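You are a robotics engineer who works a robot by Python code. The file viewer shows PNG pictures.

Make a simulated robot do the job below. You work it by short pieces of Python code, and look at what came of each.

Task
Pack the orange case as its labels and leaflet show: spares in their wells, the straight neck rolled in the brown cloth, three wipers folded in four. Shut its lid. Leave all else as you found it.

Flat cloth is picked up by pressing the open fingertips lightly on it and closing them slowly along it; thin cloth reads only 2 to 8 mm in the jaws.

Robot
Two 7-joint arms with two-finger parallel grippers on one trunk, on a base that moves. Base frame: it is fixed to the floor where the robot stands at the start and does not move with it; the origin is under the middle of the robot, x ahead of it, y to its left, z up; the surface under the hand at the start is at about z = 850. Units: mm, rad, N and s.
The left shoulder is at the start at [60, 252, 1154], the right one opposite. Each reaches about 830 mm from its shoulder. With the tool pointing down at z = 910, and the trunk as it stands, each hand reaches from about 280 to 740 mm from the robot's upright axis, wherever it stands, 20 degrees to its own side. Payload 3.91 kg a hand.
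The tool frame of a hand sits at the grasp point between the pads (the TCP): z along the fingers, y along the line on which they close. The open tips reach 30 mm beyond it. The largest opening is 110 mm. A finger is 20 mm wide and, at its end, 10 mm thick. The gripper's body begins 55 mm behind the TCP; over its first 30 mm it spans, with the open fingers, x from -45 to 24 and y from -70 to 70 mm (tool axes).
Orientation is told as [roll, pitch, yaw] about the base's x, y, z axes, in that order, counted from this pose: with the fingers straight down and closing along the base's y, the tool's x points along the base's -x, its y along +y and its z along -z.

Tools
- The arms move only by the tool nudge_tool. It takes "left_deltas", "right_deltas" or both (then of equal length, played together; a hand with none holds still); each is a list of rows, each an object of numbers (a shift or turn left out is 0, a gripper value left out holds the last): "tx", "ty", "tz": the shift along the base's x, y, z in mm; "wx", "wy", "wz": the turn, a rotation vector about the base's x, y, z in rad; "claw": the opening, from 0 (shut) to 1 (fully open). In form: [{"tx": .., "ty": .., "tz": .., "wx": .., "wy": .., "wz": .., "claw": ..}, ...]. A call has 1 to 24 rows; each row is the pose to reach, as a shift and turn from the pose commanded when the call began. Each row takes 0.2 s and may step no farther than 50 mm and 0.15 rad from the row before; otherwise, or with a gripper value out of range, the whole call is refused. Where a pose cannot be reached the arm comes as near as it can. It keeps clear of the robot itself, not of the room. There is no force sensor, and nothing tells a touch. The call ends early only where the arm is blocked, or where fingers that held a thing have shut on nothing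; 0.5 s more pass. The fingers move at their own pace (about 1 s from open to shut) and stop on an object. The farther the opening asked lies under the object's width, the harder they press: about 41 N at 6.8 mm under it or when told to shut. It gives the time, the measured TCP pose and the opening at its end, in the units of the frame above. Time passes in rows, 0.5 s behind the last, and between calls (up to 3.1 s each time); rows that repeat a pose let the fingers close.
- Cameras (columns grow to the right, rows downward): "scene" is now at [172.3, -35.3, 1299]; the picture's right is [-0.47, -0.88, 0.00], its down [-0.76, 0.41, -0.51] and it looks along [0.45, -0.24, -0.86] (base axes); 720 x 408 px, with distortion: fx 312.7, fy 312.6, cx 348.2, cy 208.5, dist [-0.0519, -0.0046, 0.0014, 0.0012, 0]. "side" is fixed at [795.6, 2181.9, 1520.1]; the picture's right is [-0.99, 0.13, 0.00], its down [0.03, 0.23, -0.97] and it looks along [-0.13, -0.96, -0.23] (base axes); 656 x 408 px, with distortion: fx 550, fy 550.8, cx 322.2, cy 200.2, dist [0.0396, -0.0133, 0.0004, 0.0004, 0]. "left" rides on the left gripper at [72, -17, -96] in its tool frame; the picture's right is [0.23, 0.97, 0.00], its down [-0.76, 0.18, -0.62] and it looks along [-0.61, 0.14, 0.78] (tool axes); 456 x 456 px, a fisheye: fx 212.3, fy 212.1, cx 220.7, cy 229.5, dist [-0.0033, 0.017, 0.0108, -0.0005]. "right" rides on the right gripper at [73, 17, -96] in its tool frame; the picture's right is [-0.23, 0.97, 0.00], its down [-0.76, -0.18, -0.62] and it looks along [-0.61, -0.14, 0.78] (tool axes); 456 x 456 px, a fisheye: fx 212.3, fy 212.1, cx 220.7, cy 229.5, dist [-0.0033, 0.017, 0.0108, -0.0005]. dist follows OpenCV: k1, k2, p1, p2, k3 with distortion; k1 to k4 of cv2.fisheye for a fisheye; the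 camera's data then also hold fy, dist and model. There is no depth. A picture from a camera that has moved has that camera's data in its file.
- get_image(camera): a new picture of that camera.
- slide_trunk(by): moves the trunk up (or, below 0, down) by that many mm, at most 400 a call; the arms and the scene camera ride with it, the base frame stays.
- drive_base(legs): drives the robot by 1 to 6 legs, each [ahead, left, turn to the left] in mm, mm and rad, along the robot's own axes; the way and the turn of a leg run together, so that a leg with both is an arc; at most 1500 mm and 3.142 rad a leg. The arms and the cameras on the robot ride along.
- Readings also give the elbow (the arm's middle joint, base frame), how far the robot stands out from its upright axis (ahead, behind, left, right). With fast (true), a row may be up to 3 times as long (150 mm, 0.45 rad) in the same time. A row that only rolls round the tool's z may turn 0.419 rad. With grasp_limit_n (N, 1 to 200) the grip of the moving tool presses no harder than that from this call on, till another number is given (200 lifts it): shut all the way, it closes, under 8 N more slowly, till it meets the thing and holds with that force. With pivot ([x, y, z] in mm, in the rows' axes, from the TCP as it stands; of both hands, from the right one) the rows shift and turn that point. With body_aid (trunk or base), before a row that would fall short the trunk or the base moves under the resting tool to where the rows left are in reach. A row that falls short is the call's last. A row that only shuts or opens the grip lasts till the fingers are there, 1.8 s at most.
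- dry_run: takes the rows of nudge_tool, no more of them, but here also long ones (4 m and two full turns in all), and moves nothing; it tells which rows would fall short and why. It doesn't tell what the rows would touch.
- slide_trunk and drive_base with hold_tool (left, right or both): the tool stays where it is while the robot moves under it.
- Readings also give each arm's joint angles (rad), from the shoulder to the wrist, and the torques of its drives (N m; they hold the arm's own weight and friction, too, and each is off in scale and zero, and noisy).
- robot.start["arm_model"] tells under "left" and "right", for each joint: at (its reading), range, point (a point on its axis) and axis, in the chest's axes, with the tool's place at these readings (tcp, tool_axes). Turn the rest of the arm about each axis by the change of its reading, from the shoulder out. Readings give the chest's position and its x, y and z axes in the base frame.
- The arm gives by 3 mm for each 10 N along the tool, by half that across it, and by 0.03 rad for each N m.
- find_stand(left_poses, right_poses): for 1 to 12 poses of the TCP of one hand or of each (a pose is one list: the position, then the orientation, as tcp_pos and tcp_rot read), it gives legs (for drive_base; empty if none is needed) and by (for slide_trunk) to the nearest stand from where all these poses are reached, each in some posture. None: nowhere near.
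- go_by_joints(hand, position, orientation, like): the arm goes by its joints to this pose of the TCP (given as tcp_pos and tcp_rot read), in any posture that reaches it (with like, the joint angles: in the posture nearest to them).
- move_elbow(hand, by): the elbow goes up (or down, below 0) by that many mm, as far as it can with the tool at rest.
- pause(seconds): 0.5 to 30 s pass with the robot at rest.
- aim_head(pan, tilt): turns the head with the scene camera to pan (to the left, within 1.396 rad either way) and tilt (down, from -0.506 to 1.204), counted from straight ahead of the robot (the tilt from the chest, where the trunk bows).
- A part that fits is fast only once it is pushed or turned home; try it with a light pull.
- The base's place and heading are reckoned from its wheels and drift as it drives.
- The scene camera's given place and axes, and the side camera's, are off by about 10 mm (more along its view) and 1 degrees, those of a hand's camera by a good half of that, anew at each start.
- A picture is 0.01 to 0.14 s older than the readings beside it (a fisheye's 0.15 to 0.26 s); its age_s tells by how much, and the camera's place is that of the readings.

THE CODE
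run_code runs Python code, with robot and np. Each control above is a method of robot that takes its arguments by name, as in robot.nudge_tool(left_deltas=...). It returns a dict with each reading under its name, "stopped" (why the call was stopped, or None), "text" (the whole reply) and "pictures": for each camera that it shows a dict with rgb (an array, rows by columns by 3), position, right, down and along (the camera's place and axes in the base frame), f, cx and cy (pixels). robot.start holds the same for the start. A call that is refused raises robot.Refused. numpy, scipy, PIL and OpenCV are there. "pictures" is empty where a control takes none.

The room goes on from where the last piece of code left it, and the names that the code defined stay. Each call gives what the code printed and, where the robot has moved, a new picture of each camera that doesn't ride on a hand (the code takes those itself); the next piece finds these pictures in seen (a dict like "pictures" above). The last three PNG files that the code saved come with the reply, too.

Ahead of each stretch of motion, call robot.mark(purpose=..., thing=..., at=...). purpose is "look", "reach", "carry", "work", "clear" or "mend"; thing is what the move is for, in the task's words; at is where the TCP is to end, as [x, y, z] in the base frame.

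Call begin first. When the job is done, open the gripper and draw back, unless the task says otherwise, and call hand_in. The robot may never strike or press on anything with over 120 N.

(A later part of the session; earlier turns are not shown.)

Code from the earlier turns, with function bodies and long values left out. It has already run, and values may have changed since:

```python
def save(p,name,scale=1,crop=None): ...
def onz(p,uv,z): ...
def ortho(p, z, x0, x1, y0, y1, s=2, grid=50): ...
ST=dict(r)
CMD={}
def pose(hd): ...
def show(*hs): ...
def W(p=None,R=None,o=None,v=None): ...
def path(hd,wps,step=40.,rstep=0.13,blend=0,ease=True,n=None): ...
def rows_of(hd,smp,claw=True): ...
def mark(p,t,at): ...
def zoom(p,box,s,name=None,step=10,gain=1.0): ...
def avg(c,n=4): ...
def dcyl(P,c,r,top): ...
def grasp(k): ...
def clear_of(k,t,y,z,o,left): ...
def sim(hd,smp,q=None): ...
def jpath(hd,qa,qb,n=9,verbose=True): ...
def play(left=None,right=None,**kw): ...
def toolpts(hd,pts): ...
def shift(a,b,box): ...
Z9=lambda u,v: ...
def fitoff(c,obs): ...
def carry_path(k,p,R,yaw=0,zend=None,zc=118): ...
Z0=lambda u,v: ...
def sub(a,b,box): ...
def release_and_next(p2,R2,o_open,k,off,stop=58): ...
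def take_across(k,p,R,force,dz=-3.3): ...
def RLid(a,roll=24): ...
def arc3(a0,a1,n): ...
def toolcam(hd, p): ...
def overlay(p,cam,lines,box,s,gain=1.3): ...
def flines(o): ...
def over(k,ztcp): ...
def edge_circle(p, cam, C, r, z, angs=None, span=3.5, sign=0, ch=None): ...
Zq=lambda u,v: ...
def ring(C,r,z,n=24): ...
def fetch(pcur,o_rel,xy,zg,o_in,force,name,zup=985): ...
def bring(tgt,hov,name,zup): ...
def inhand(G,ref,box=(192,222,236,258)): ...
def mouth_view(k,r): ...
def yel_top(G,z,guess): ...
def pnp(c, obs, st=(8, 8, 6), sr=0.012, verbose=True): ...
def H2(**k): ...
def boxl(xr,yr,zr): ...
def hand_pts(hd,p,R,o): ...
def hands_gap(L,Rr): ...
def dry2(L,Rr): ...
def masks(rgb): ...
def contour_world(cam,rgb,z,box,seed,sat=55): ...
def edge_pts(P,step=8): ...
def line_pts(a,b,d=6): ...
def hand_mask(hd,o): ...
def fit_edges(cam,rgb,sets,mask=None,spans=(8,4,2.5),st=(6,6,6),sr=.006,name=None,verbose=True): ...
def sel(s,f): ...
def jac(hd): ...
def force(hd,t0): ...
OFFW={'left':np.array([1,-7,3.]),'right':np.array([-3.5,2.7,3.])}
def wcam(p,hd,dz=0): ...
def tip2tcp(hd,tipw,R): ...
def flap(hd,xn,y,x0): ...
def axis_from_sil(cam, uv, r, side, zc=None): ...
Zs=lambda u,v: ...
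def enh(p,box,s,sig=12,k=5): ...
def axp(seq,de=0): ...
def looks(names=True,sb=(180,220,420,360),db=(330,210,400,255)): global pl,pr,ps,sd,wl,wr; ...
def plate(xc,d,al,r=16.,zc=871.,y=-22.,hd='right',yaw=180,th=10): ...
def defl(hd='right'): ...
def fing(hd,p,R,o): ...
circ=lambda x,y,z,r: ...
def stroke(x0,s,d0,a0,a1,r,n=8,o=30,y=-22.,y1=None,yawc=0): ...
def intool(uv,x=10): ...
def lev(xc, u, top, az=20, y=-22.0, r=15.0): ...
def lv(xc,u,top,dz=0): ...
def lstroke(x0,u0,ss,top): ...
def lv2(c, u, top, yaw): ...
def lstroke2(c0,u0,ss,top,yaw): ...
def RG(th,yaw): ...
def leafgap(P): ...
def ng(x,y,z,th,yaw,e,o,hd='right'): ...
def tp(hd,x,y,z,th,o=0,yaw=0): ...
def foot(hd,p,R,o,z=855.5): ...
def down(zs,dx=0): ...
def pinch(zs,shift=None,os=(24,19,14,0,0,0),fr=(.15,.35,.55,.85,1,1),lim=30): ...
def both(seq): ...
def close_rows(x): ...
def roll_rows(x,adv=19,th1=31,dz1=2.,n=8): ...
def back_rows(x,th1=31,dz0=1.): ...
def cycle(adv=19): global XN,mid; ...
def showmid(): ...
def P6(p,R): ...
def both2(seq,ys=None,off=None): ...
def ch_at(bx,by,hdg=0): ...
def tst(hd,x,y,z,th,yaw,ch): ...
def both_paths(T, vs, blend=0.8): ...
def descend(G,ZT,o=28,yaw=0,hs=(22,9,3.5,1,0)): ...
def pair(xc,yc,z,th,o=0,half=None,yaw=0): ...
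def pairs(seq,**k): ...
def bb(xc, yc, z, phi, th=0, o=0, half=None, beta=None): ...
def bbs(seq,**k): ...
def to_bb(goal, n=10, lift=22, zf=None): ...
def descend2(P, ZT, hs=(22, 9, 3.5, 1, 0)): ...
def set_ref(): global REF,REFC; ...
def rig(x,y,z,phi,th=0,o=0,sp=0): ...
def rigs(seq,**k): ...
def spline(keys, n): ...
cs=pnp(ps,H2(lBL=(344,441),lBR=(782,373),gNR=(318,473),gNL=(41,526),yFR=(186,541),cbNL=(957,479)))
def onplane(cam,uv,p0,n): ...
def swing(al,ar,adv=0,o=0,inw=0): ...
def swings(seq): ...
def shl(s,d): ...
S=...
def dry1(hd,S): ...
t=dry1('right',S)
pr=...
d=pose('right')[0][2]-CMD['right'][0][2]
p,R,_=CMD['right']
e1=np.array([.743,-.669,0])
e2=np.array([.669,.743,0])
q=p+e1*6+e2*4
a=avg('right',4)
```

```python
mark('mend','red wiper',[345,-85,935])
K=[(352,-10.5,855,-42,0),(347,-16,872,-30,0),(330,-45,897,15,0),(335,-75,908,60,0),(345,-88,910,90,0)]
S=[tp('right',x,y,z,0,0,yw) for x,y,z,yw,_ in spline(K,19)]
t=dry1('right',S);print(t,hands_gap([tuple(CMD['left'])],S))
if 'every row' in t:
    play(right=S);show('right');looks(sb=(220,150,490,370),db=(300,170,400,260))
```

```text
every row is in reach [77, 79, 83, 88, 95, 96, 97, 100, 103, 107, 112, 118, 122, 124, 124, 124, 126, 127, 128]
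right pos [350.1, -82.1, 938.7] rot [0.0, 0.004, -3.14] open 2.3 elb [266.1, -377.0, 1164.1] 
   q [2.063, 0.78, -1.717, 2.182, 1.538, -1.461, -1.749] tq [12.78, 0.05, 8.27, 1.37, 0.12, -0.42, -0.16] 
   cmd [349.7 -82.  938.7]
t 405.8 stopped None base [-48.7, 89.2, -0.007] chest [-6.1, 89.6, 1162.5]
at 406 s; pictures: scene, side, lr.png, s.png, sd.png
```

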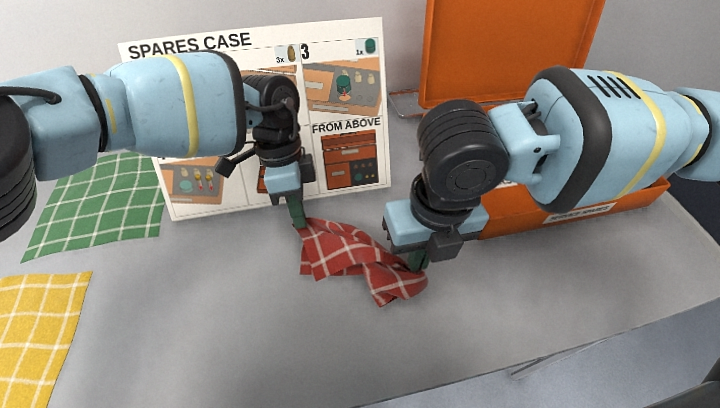

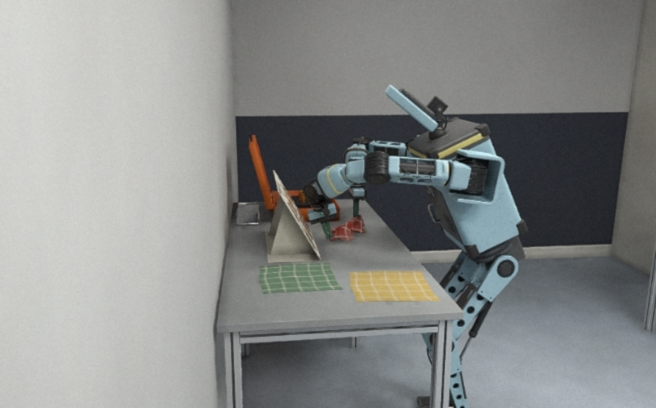

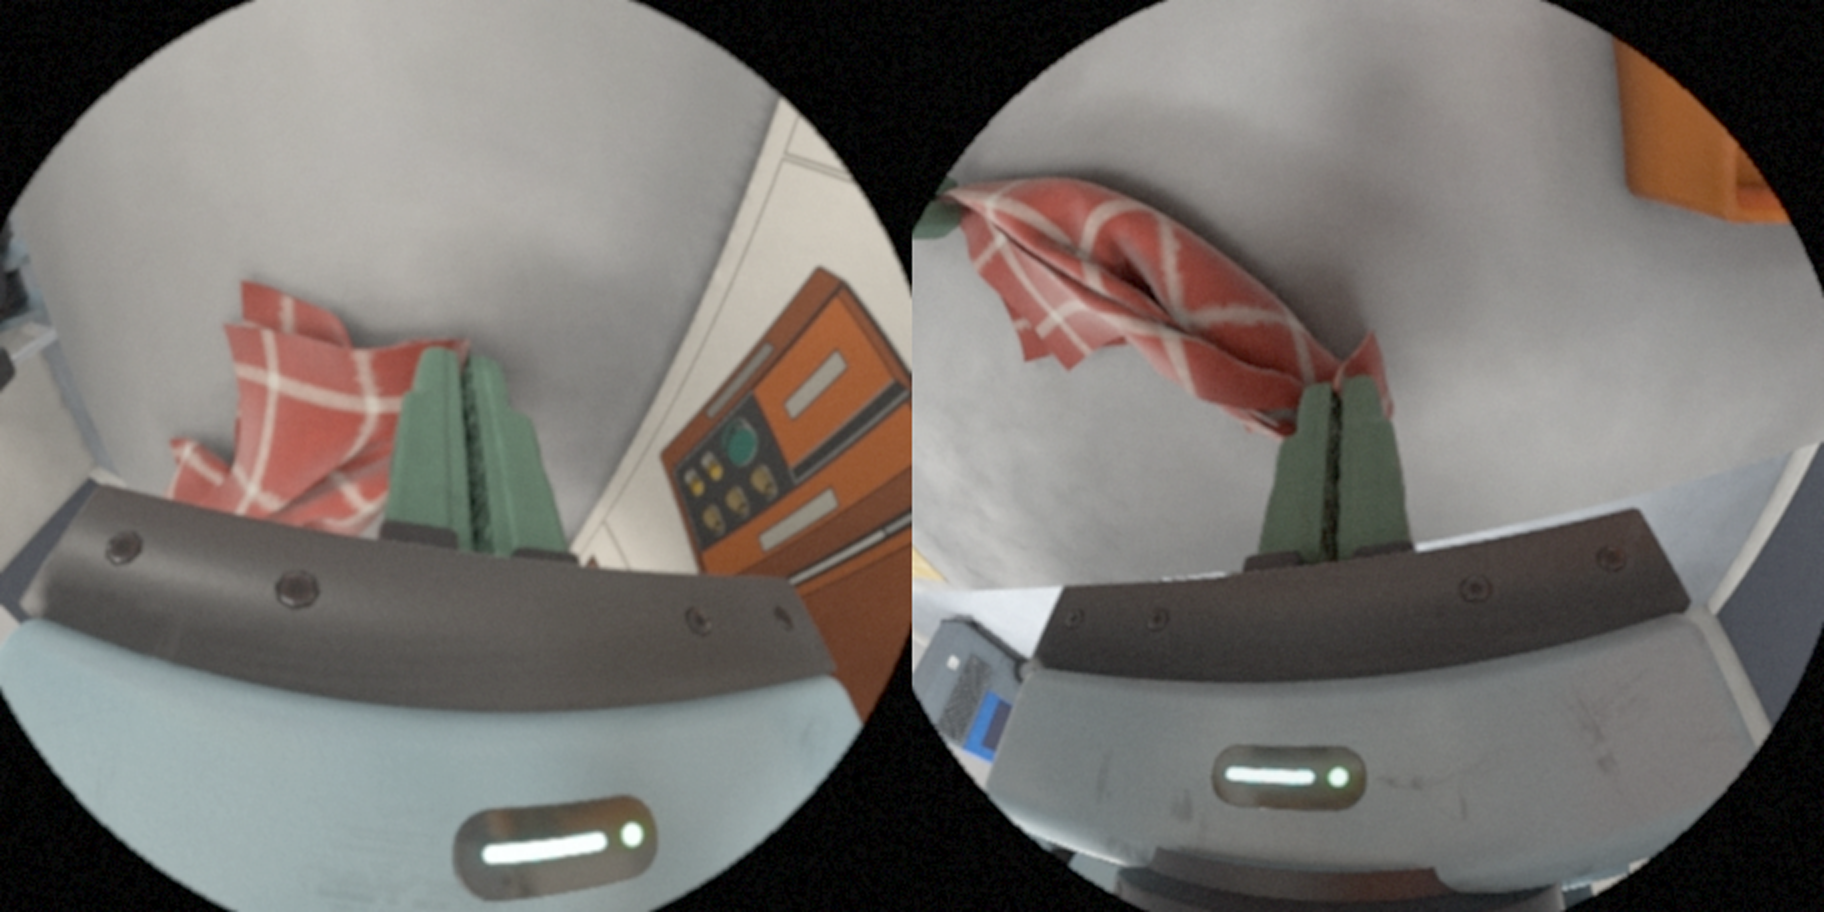

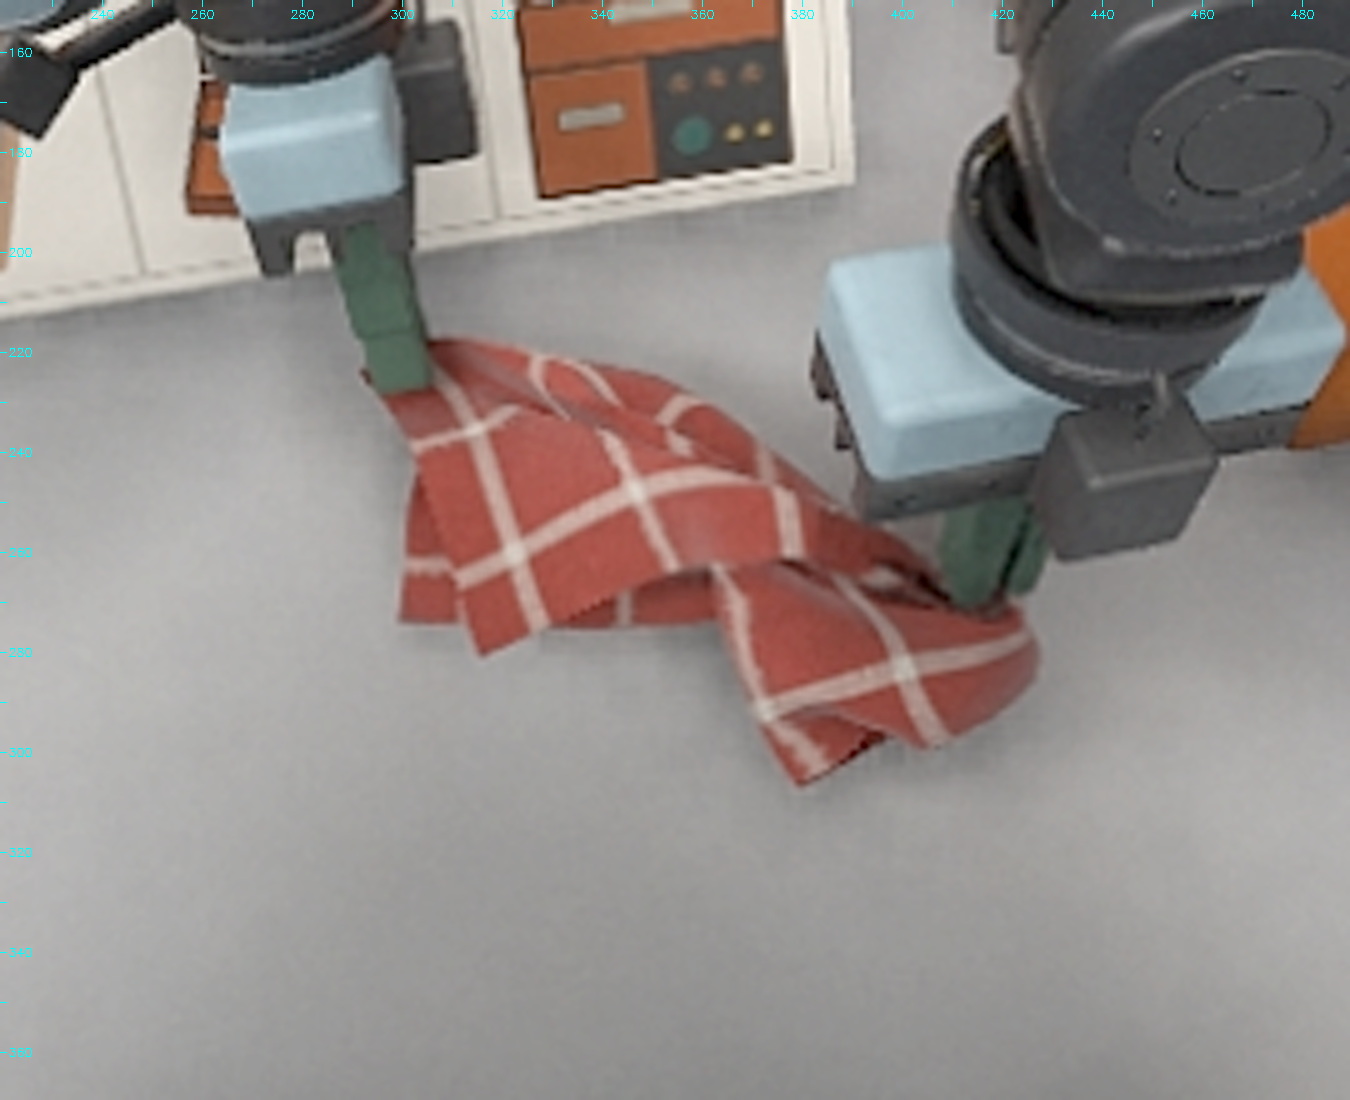

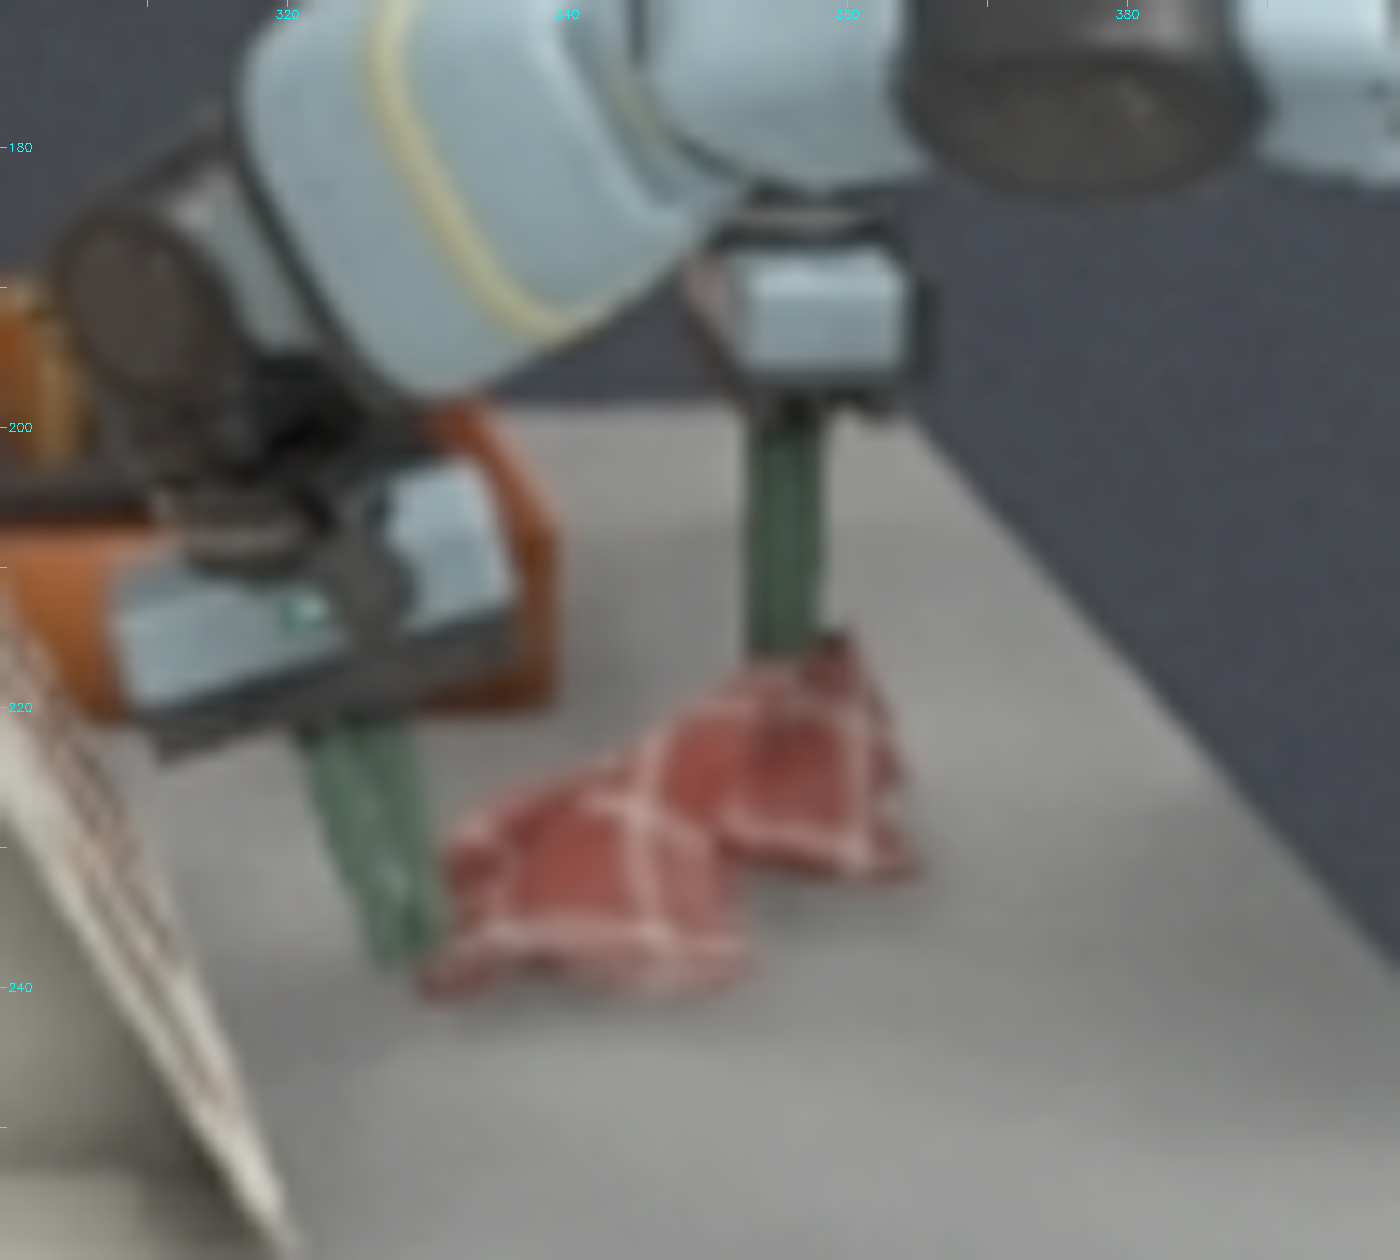

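```python
for nme,uv in[('C1',(316,281)),('edge',(345,268)),('side',(302,240))]: print(nme,onz(cs,uv,859))
mark('mend','red wiper',[400,55,885])
p,R,_=CMD['left']
S=[(p,R,10),(p,R,22)]
sv=list(CMD['left']);CMD['left']=[p,R,22]
g=tp('left',405,56,897,0,30,182)
S+=path('left',[W(p-R[:,2]*22+[0,3,0],R,24,10),W(p+[-15,2,48],RG(-6,180),30,26),W(g[0]+[20,5,18],g[1],30,34),W(*g,20)],blend=.8)
CMD['left']=sv
t=dry1('left',S);print(len(S),hands_gap(S,[tuple(CMD['right'])]),[leafgap(hand_pts('left',*s)) for s in S],t)
if 'every row' in t:
    play(left=S);show('left');looks(sb=(220,150,490,370),db=(300,170,400,260))
    pl=avg('left',10);wl=wcam(pl,'left');save((255*(ortho(wl,858,350,510,-60,140,7,grid=25)/255.)**(1/1.6)).astype(np.uint8),'sd.png')
```

```text
C1 [374.4  63.7 859. ]
edge [387.4  14.3 859. ]
side [455.5  76.1 859. ]
10 [128, 128, 128, 130, 127, 110, 89, 66, 51, 47] [24, 24, 26, 28, 38, 61, 82, 103, 114, 117] every row is in reach
left pos [408.5, 65.8, 923.7] rot [0.0, 0.002, -1.541] open 28.5 elb [314.1, 298.0, 1293.2] 
   q [2.503, -0.058, -2.292, 1.628, -0.974, 0.894, 2.887] tq [16.1, 7.22, 5.55, -3.77, 0.34, -0.23, -0.61] 
   cmd [407.5  66.3 924. ]
t 408.7 stopped None base [-48.7, 89.2, -0.007] chest [-6.1, 89.7, 1162.5]
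at 409 s; pictures: scene, side, lr.png, s.png, sd.png
```

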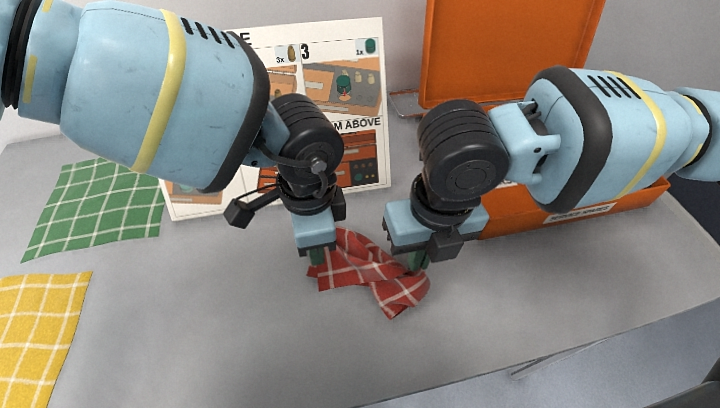

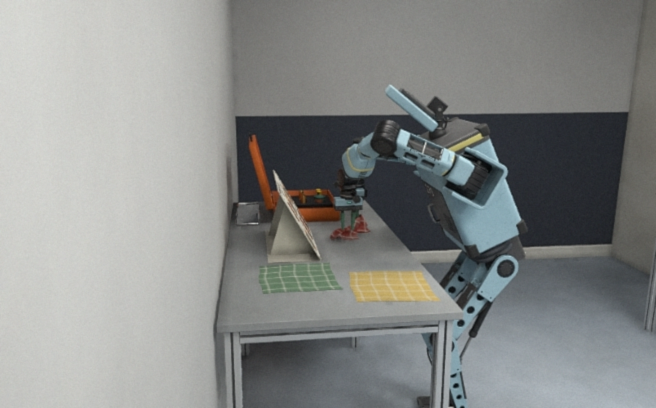

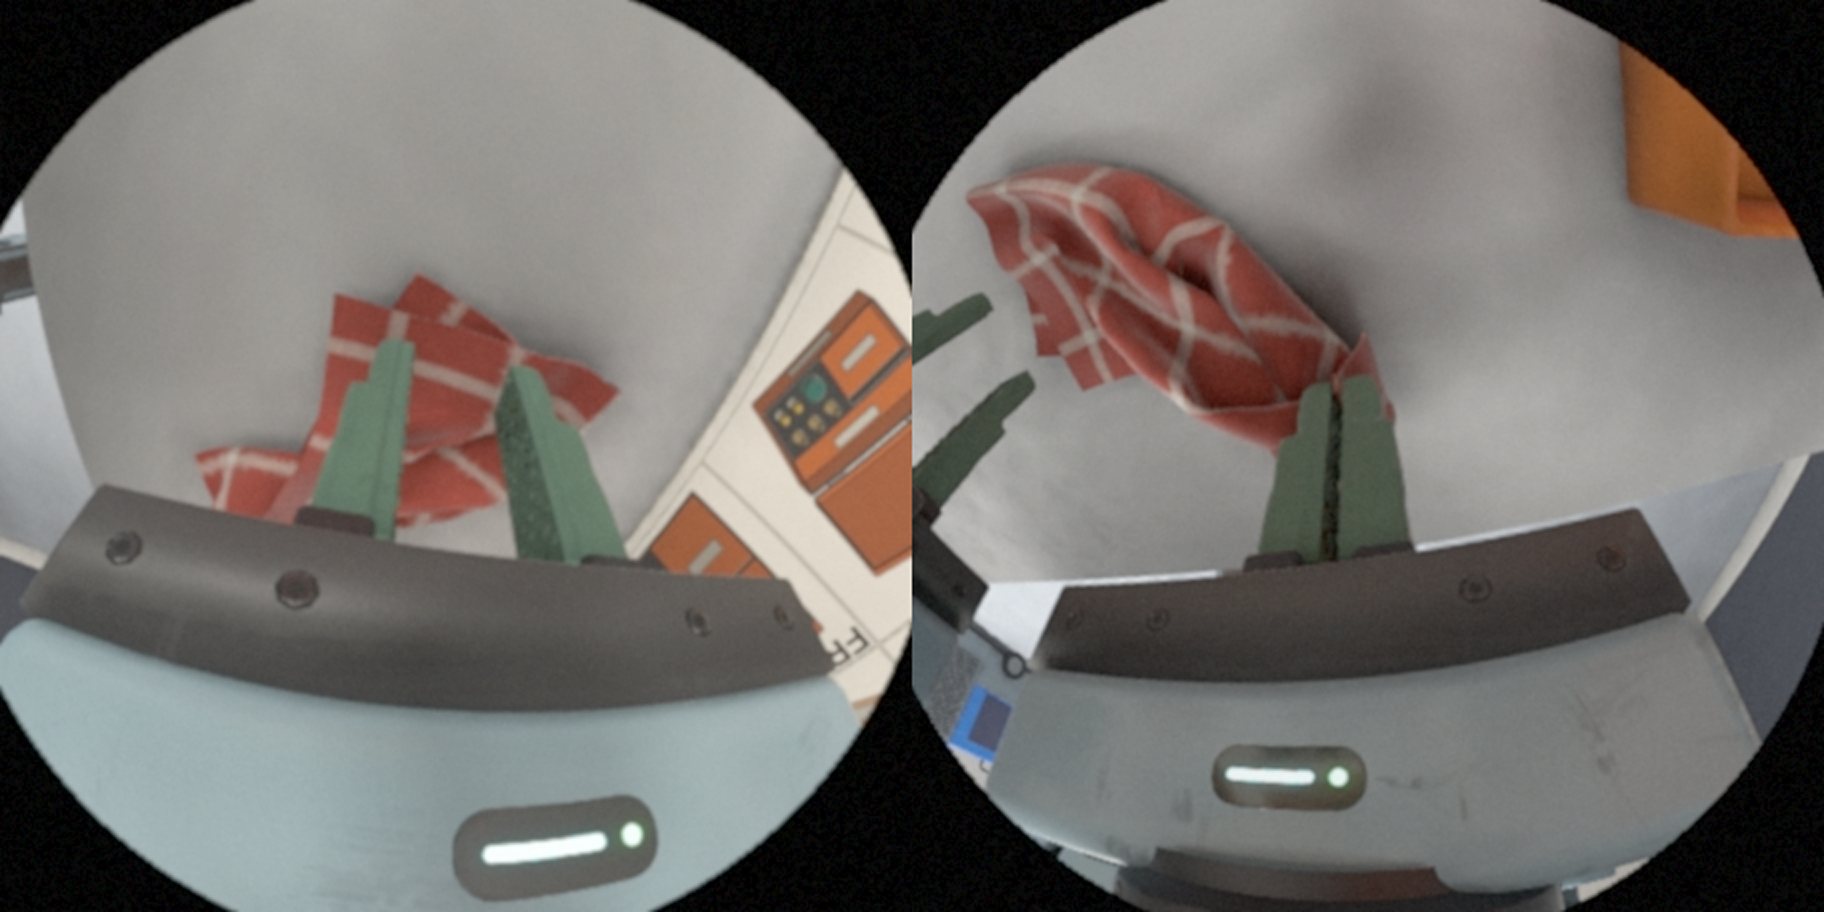

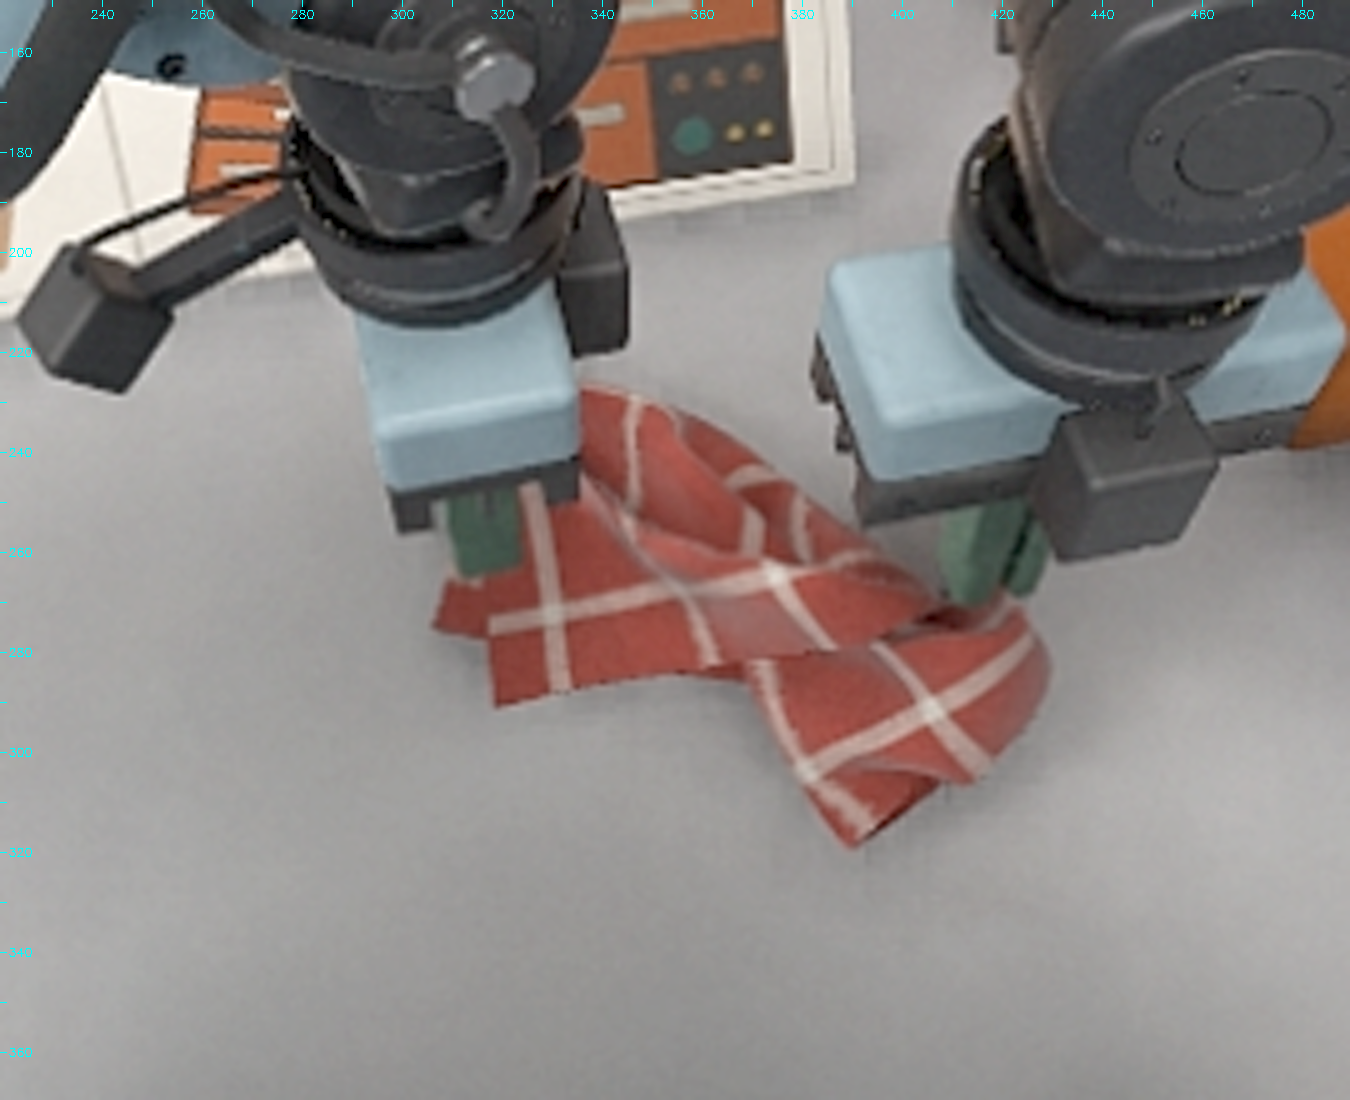

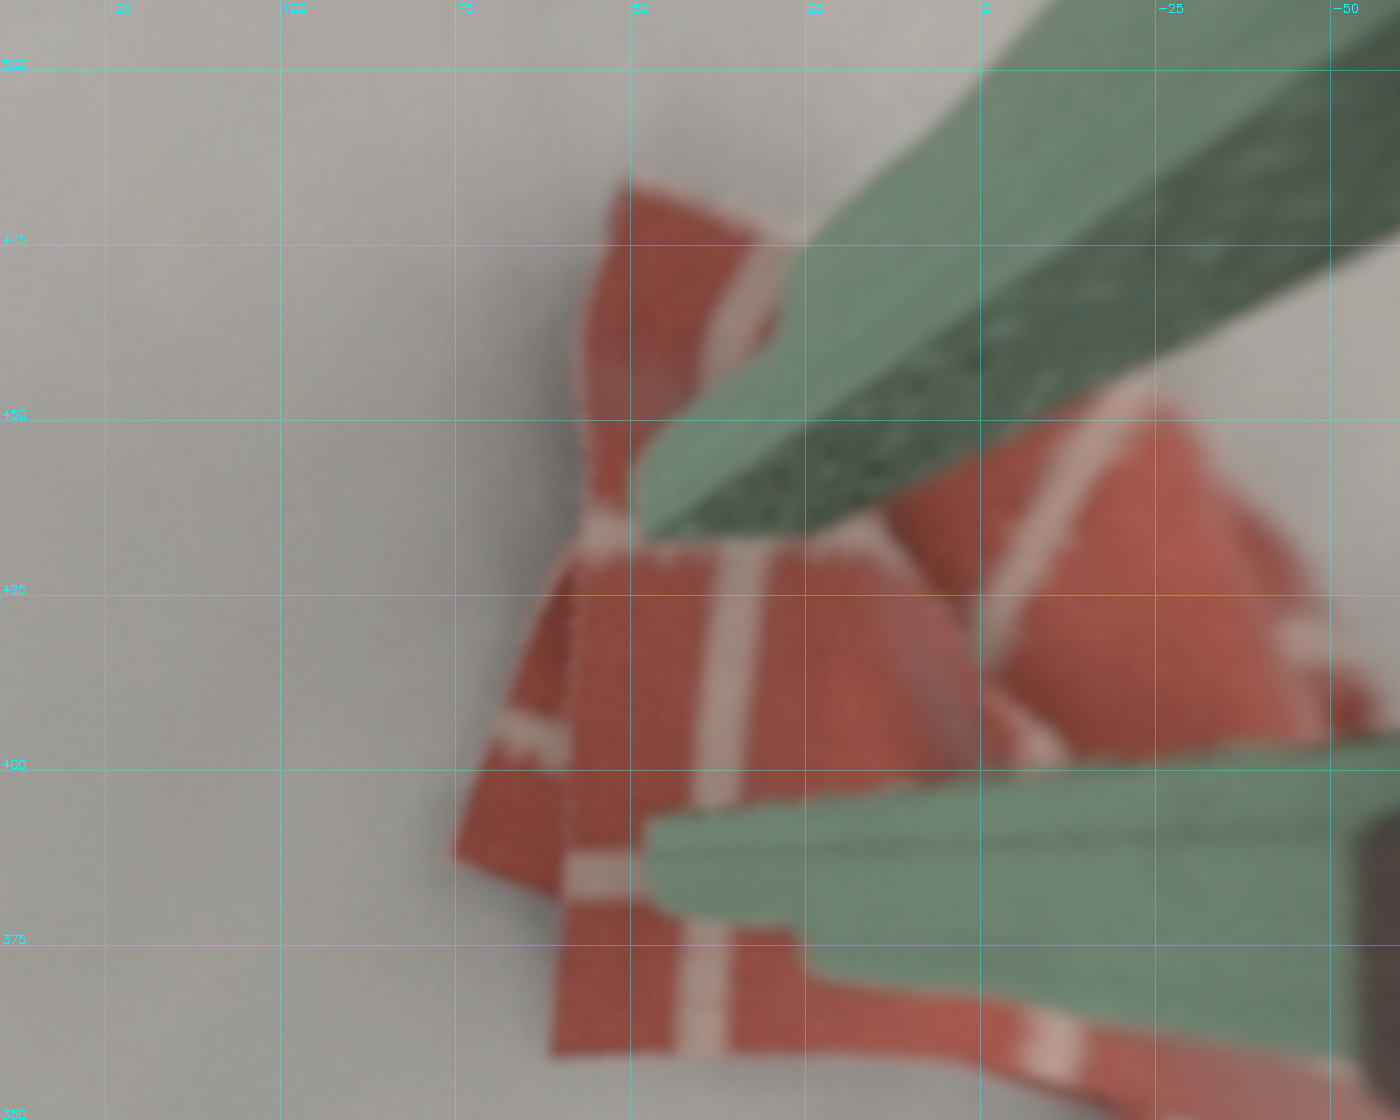

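```python
def lf(x,y,z,th,o=30): 
    # near fingertip (outer lower edge) at x; th<0 tips it down
    R=RG(-th,180);c=np.array([x,y,0.]);ax=R[:,1]*(1 if R[0,1]>0 else -1)
    tip=np.array([x,y,0.])+ax*(o/2+5);p=tip-OFFW['left']-R[:,2]*30;p[2]=z+(p[2]-(30-OFFW['left'][2]));return (p,R,o)
print(np.round(lf(366,49,880.5,-7)[1],2),lf(366,49,880.5,-7)[0],lf(366,49,880.5,0)[0])
S=[lf(376,51,908,-4),lf(367,49,893,-7),lf(366,49,884,-7),lf(366,49,880.6,-7),lf(360,49,880.6,-7),lf(348,49,880.6,-7),lf(336,49,880.6,-7),lf(327,49,880.6,-6),lf(324,49,880.2,-2),lf(324,49,879.8,0)]
t=dry1('left',S);print(t,hands_gap(S,[tuple(CMD['right'])]))
if 'every row' in t:
    play(left=S);defl('left');looks(sb=(220,150,490,370),db=(300,170,400,260))
    pl=avg('left',10);wl=wcam(pl,'left');save((255*(ortho(wl,857,300,460,-60,140,7,grid=25)/255.)**(1/1.6)).astype(np.uint8),'sd.png')
```

```text
[[ 0.   1.   0.1]
 [ 1.  -0.  -0. ]
 [ 0.   0.1 -1. ]] [384.7  59.3 882.7] [388.5  59.3 880.5]
left hand would fall short: row 2, 3, 4, 5, 6, 7, 8, 9, 10 (row 2: the arm would meet the robot's body; short by 9.0 mm and 0.035 rad; another posture of the arm reaches the last pose; with body_aid the robot looks for a place from which the rows are in reach) [40, 38, 40, 41, 40, 40, 40, 40, 41, 41]
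at 409 s; pictures: scene, side
```

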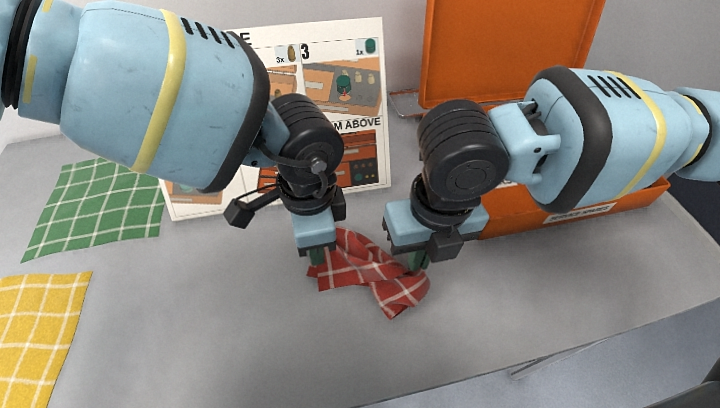

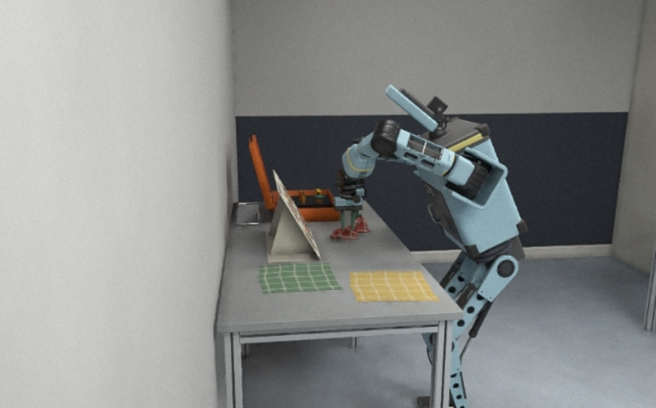

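```python
def lf(x,y,z,th,yw,o=30): 
    R=RG(-th,yw);ax=R[:,1]*(1 if R[0,1]>0 else -1)
    tip=np.array([x,y,0.])+ax*(o/2+5);p=tip-OFFW['left']-R[:,2]*30;p[2]=z+(p[2]-(30-OFFW['left'][2]));return (p,R,o)
for yw in(168,160,152):
    S=[lf(384,54,918,-1,182-(182-yw)*.25),lf(378,54,912,-3,182-(182-yw)*.5),lf(372,54,903,-5,182-(182-yw)*.75),lf(367,53,893,-6,yw),lf(366,53,884,-6,yw),lf(366,53,880.6,-6,yw),lf(360,54,880.6,-6,yw),lf(348,56,880.6,-6,yw),lf(336,58,880.6,-6,yw),lf(327,60,880.6,-5,yw),lf(324,60,880.2,-2,yw),lf(324,60,879.8,0,yw)]
    t=dry1('left',S);print(yw,t,hands_gap(S,[tuple(CMD['right'])]))
```

```text
168 left hand would fall short: row 10 (row 10: the arm would meet the robot's body; short by 4.0 mm and 0.0 rad; another posture of the arm reaches the last pose; with body_aid the robot looks for a place from which the rows are in reach) [44, 44, 43, 40, 40, 41, 41, 42, 44, 45, 45, 44]
160 every row is in reach [44, 43, 41, 36, 37, 38, 38, 40, 42, 43, 42, 41]
152 every row is in reach [44, 43, 38, 34, 35, 36, 37, 39, 41, 42, 40, 38]
at 409 s; pictures: scene, side
```

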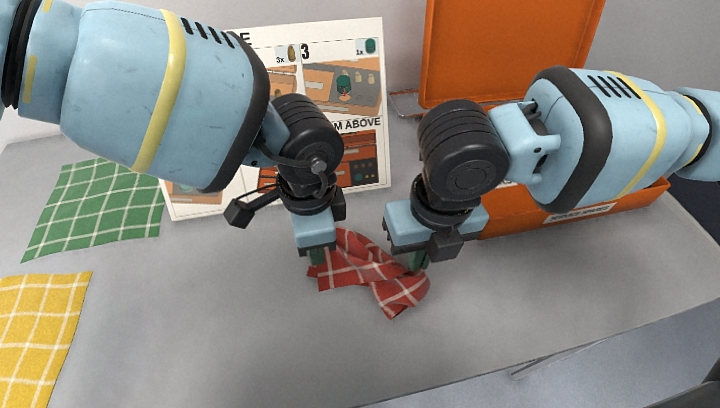

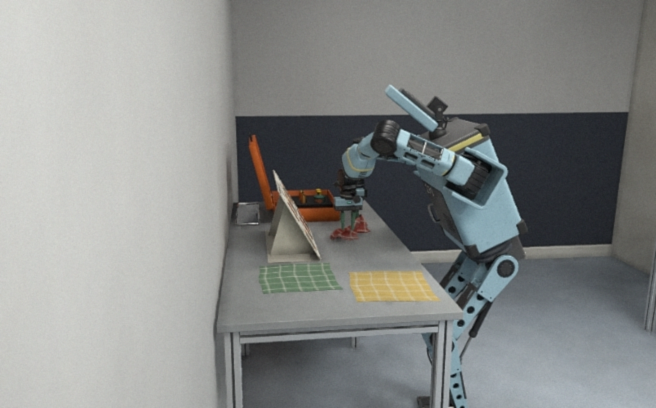

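```python
yw=160
S=[lf(384,54,918,-1,182-(182-yw)*.25),lf(378,54,912,-3,182-(182-yw)*.5),lf(372,53,903,-5,182-(182-yw)*.75),lf(367,52,893,-6,yw),lf(367,52,884,-6,yw),lf(367,52,880.6,-6,yw),lf(361,53,880.6,-6,yw),lf(349,55,880.6,-6,yw),lf(337,57,880.6,-6,yw),lf(328,59,880.6,-5,yw),lf(325,59,880.2,-2,yw),lf(325,59,879.8,0,yw)]
play(left=S);defl('left');show('left');looks(sb=(220,150,490,370),db=(300,170,400,260))
pl=avg('left',10);wl=wcam(pl,'left');save((255*(ortho(wl,857,300,460,-60,140,7,grid=25)/255.)**(1/1.6)).astype(np.uint8),'sd.png')
```

```text
left defl [0.4, -1.1, 3.5] rot [-0.22, 0.08, -0.01]
left pos [346.7, 61.4, 883.3] rot [0.0, -0.004, -1.92] open 29.6 elb [315.9, 283.9, 1285.0] 
   q [2.478, -0.101, -2.302, 1.81, -1.14, 0.766, 2.77] tq [11.77, 5.3, 3.45, -1.59, 0.3, -0.64, -0.47] 
   cmd [346.3  62.5 879.8]
t 411.8 stopped None base [-48.7, 89.2, -0.007] chest [-6.5, 90.1, 1162.7]
at 412 s; pictures: scene, side, lr.png, s.png, sd.png
```

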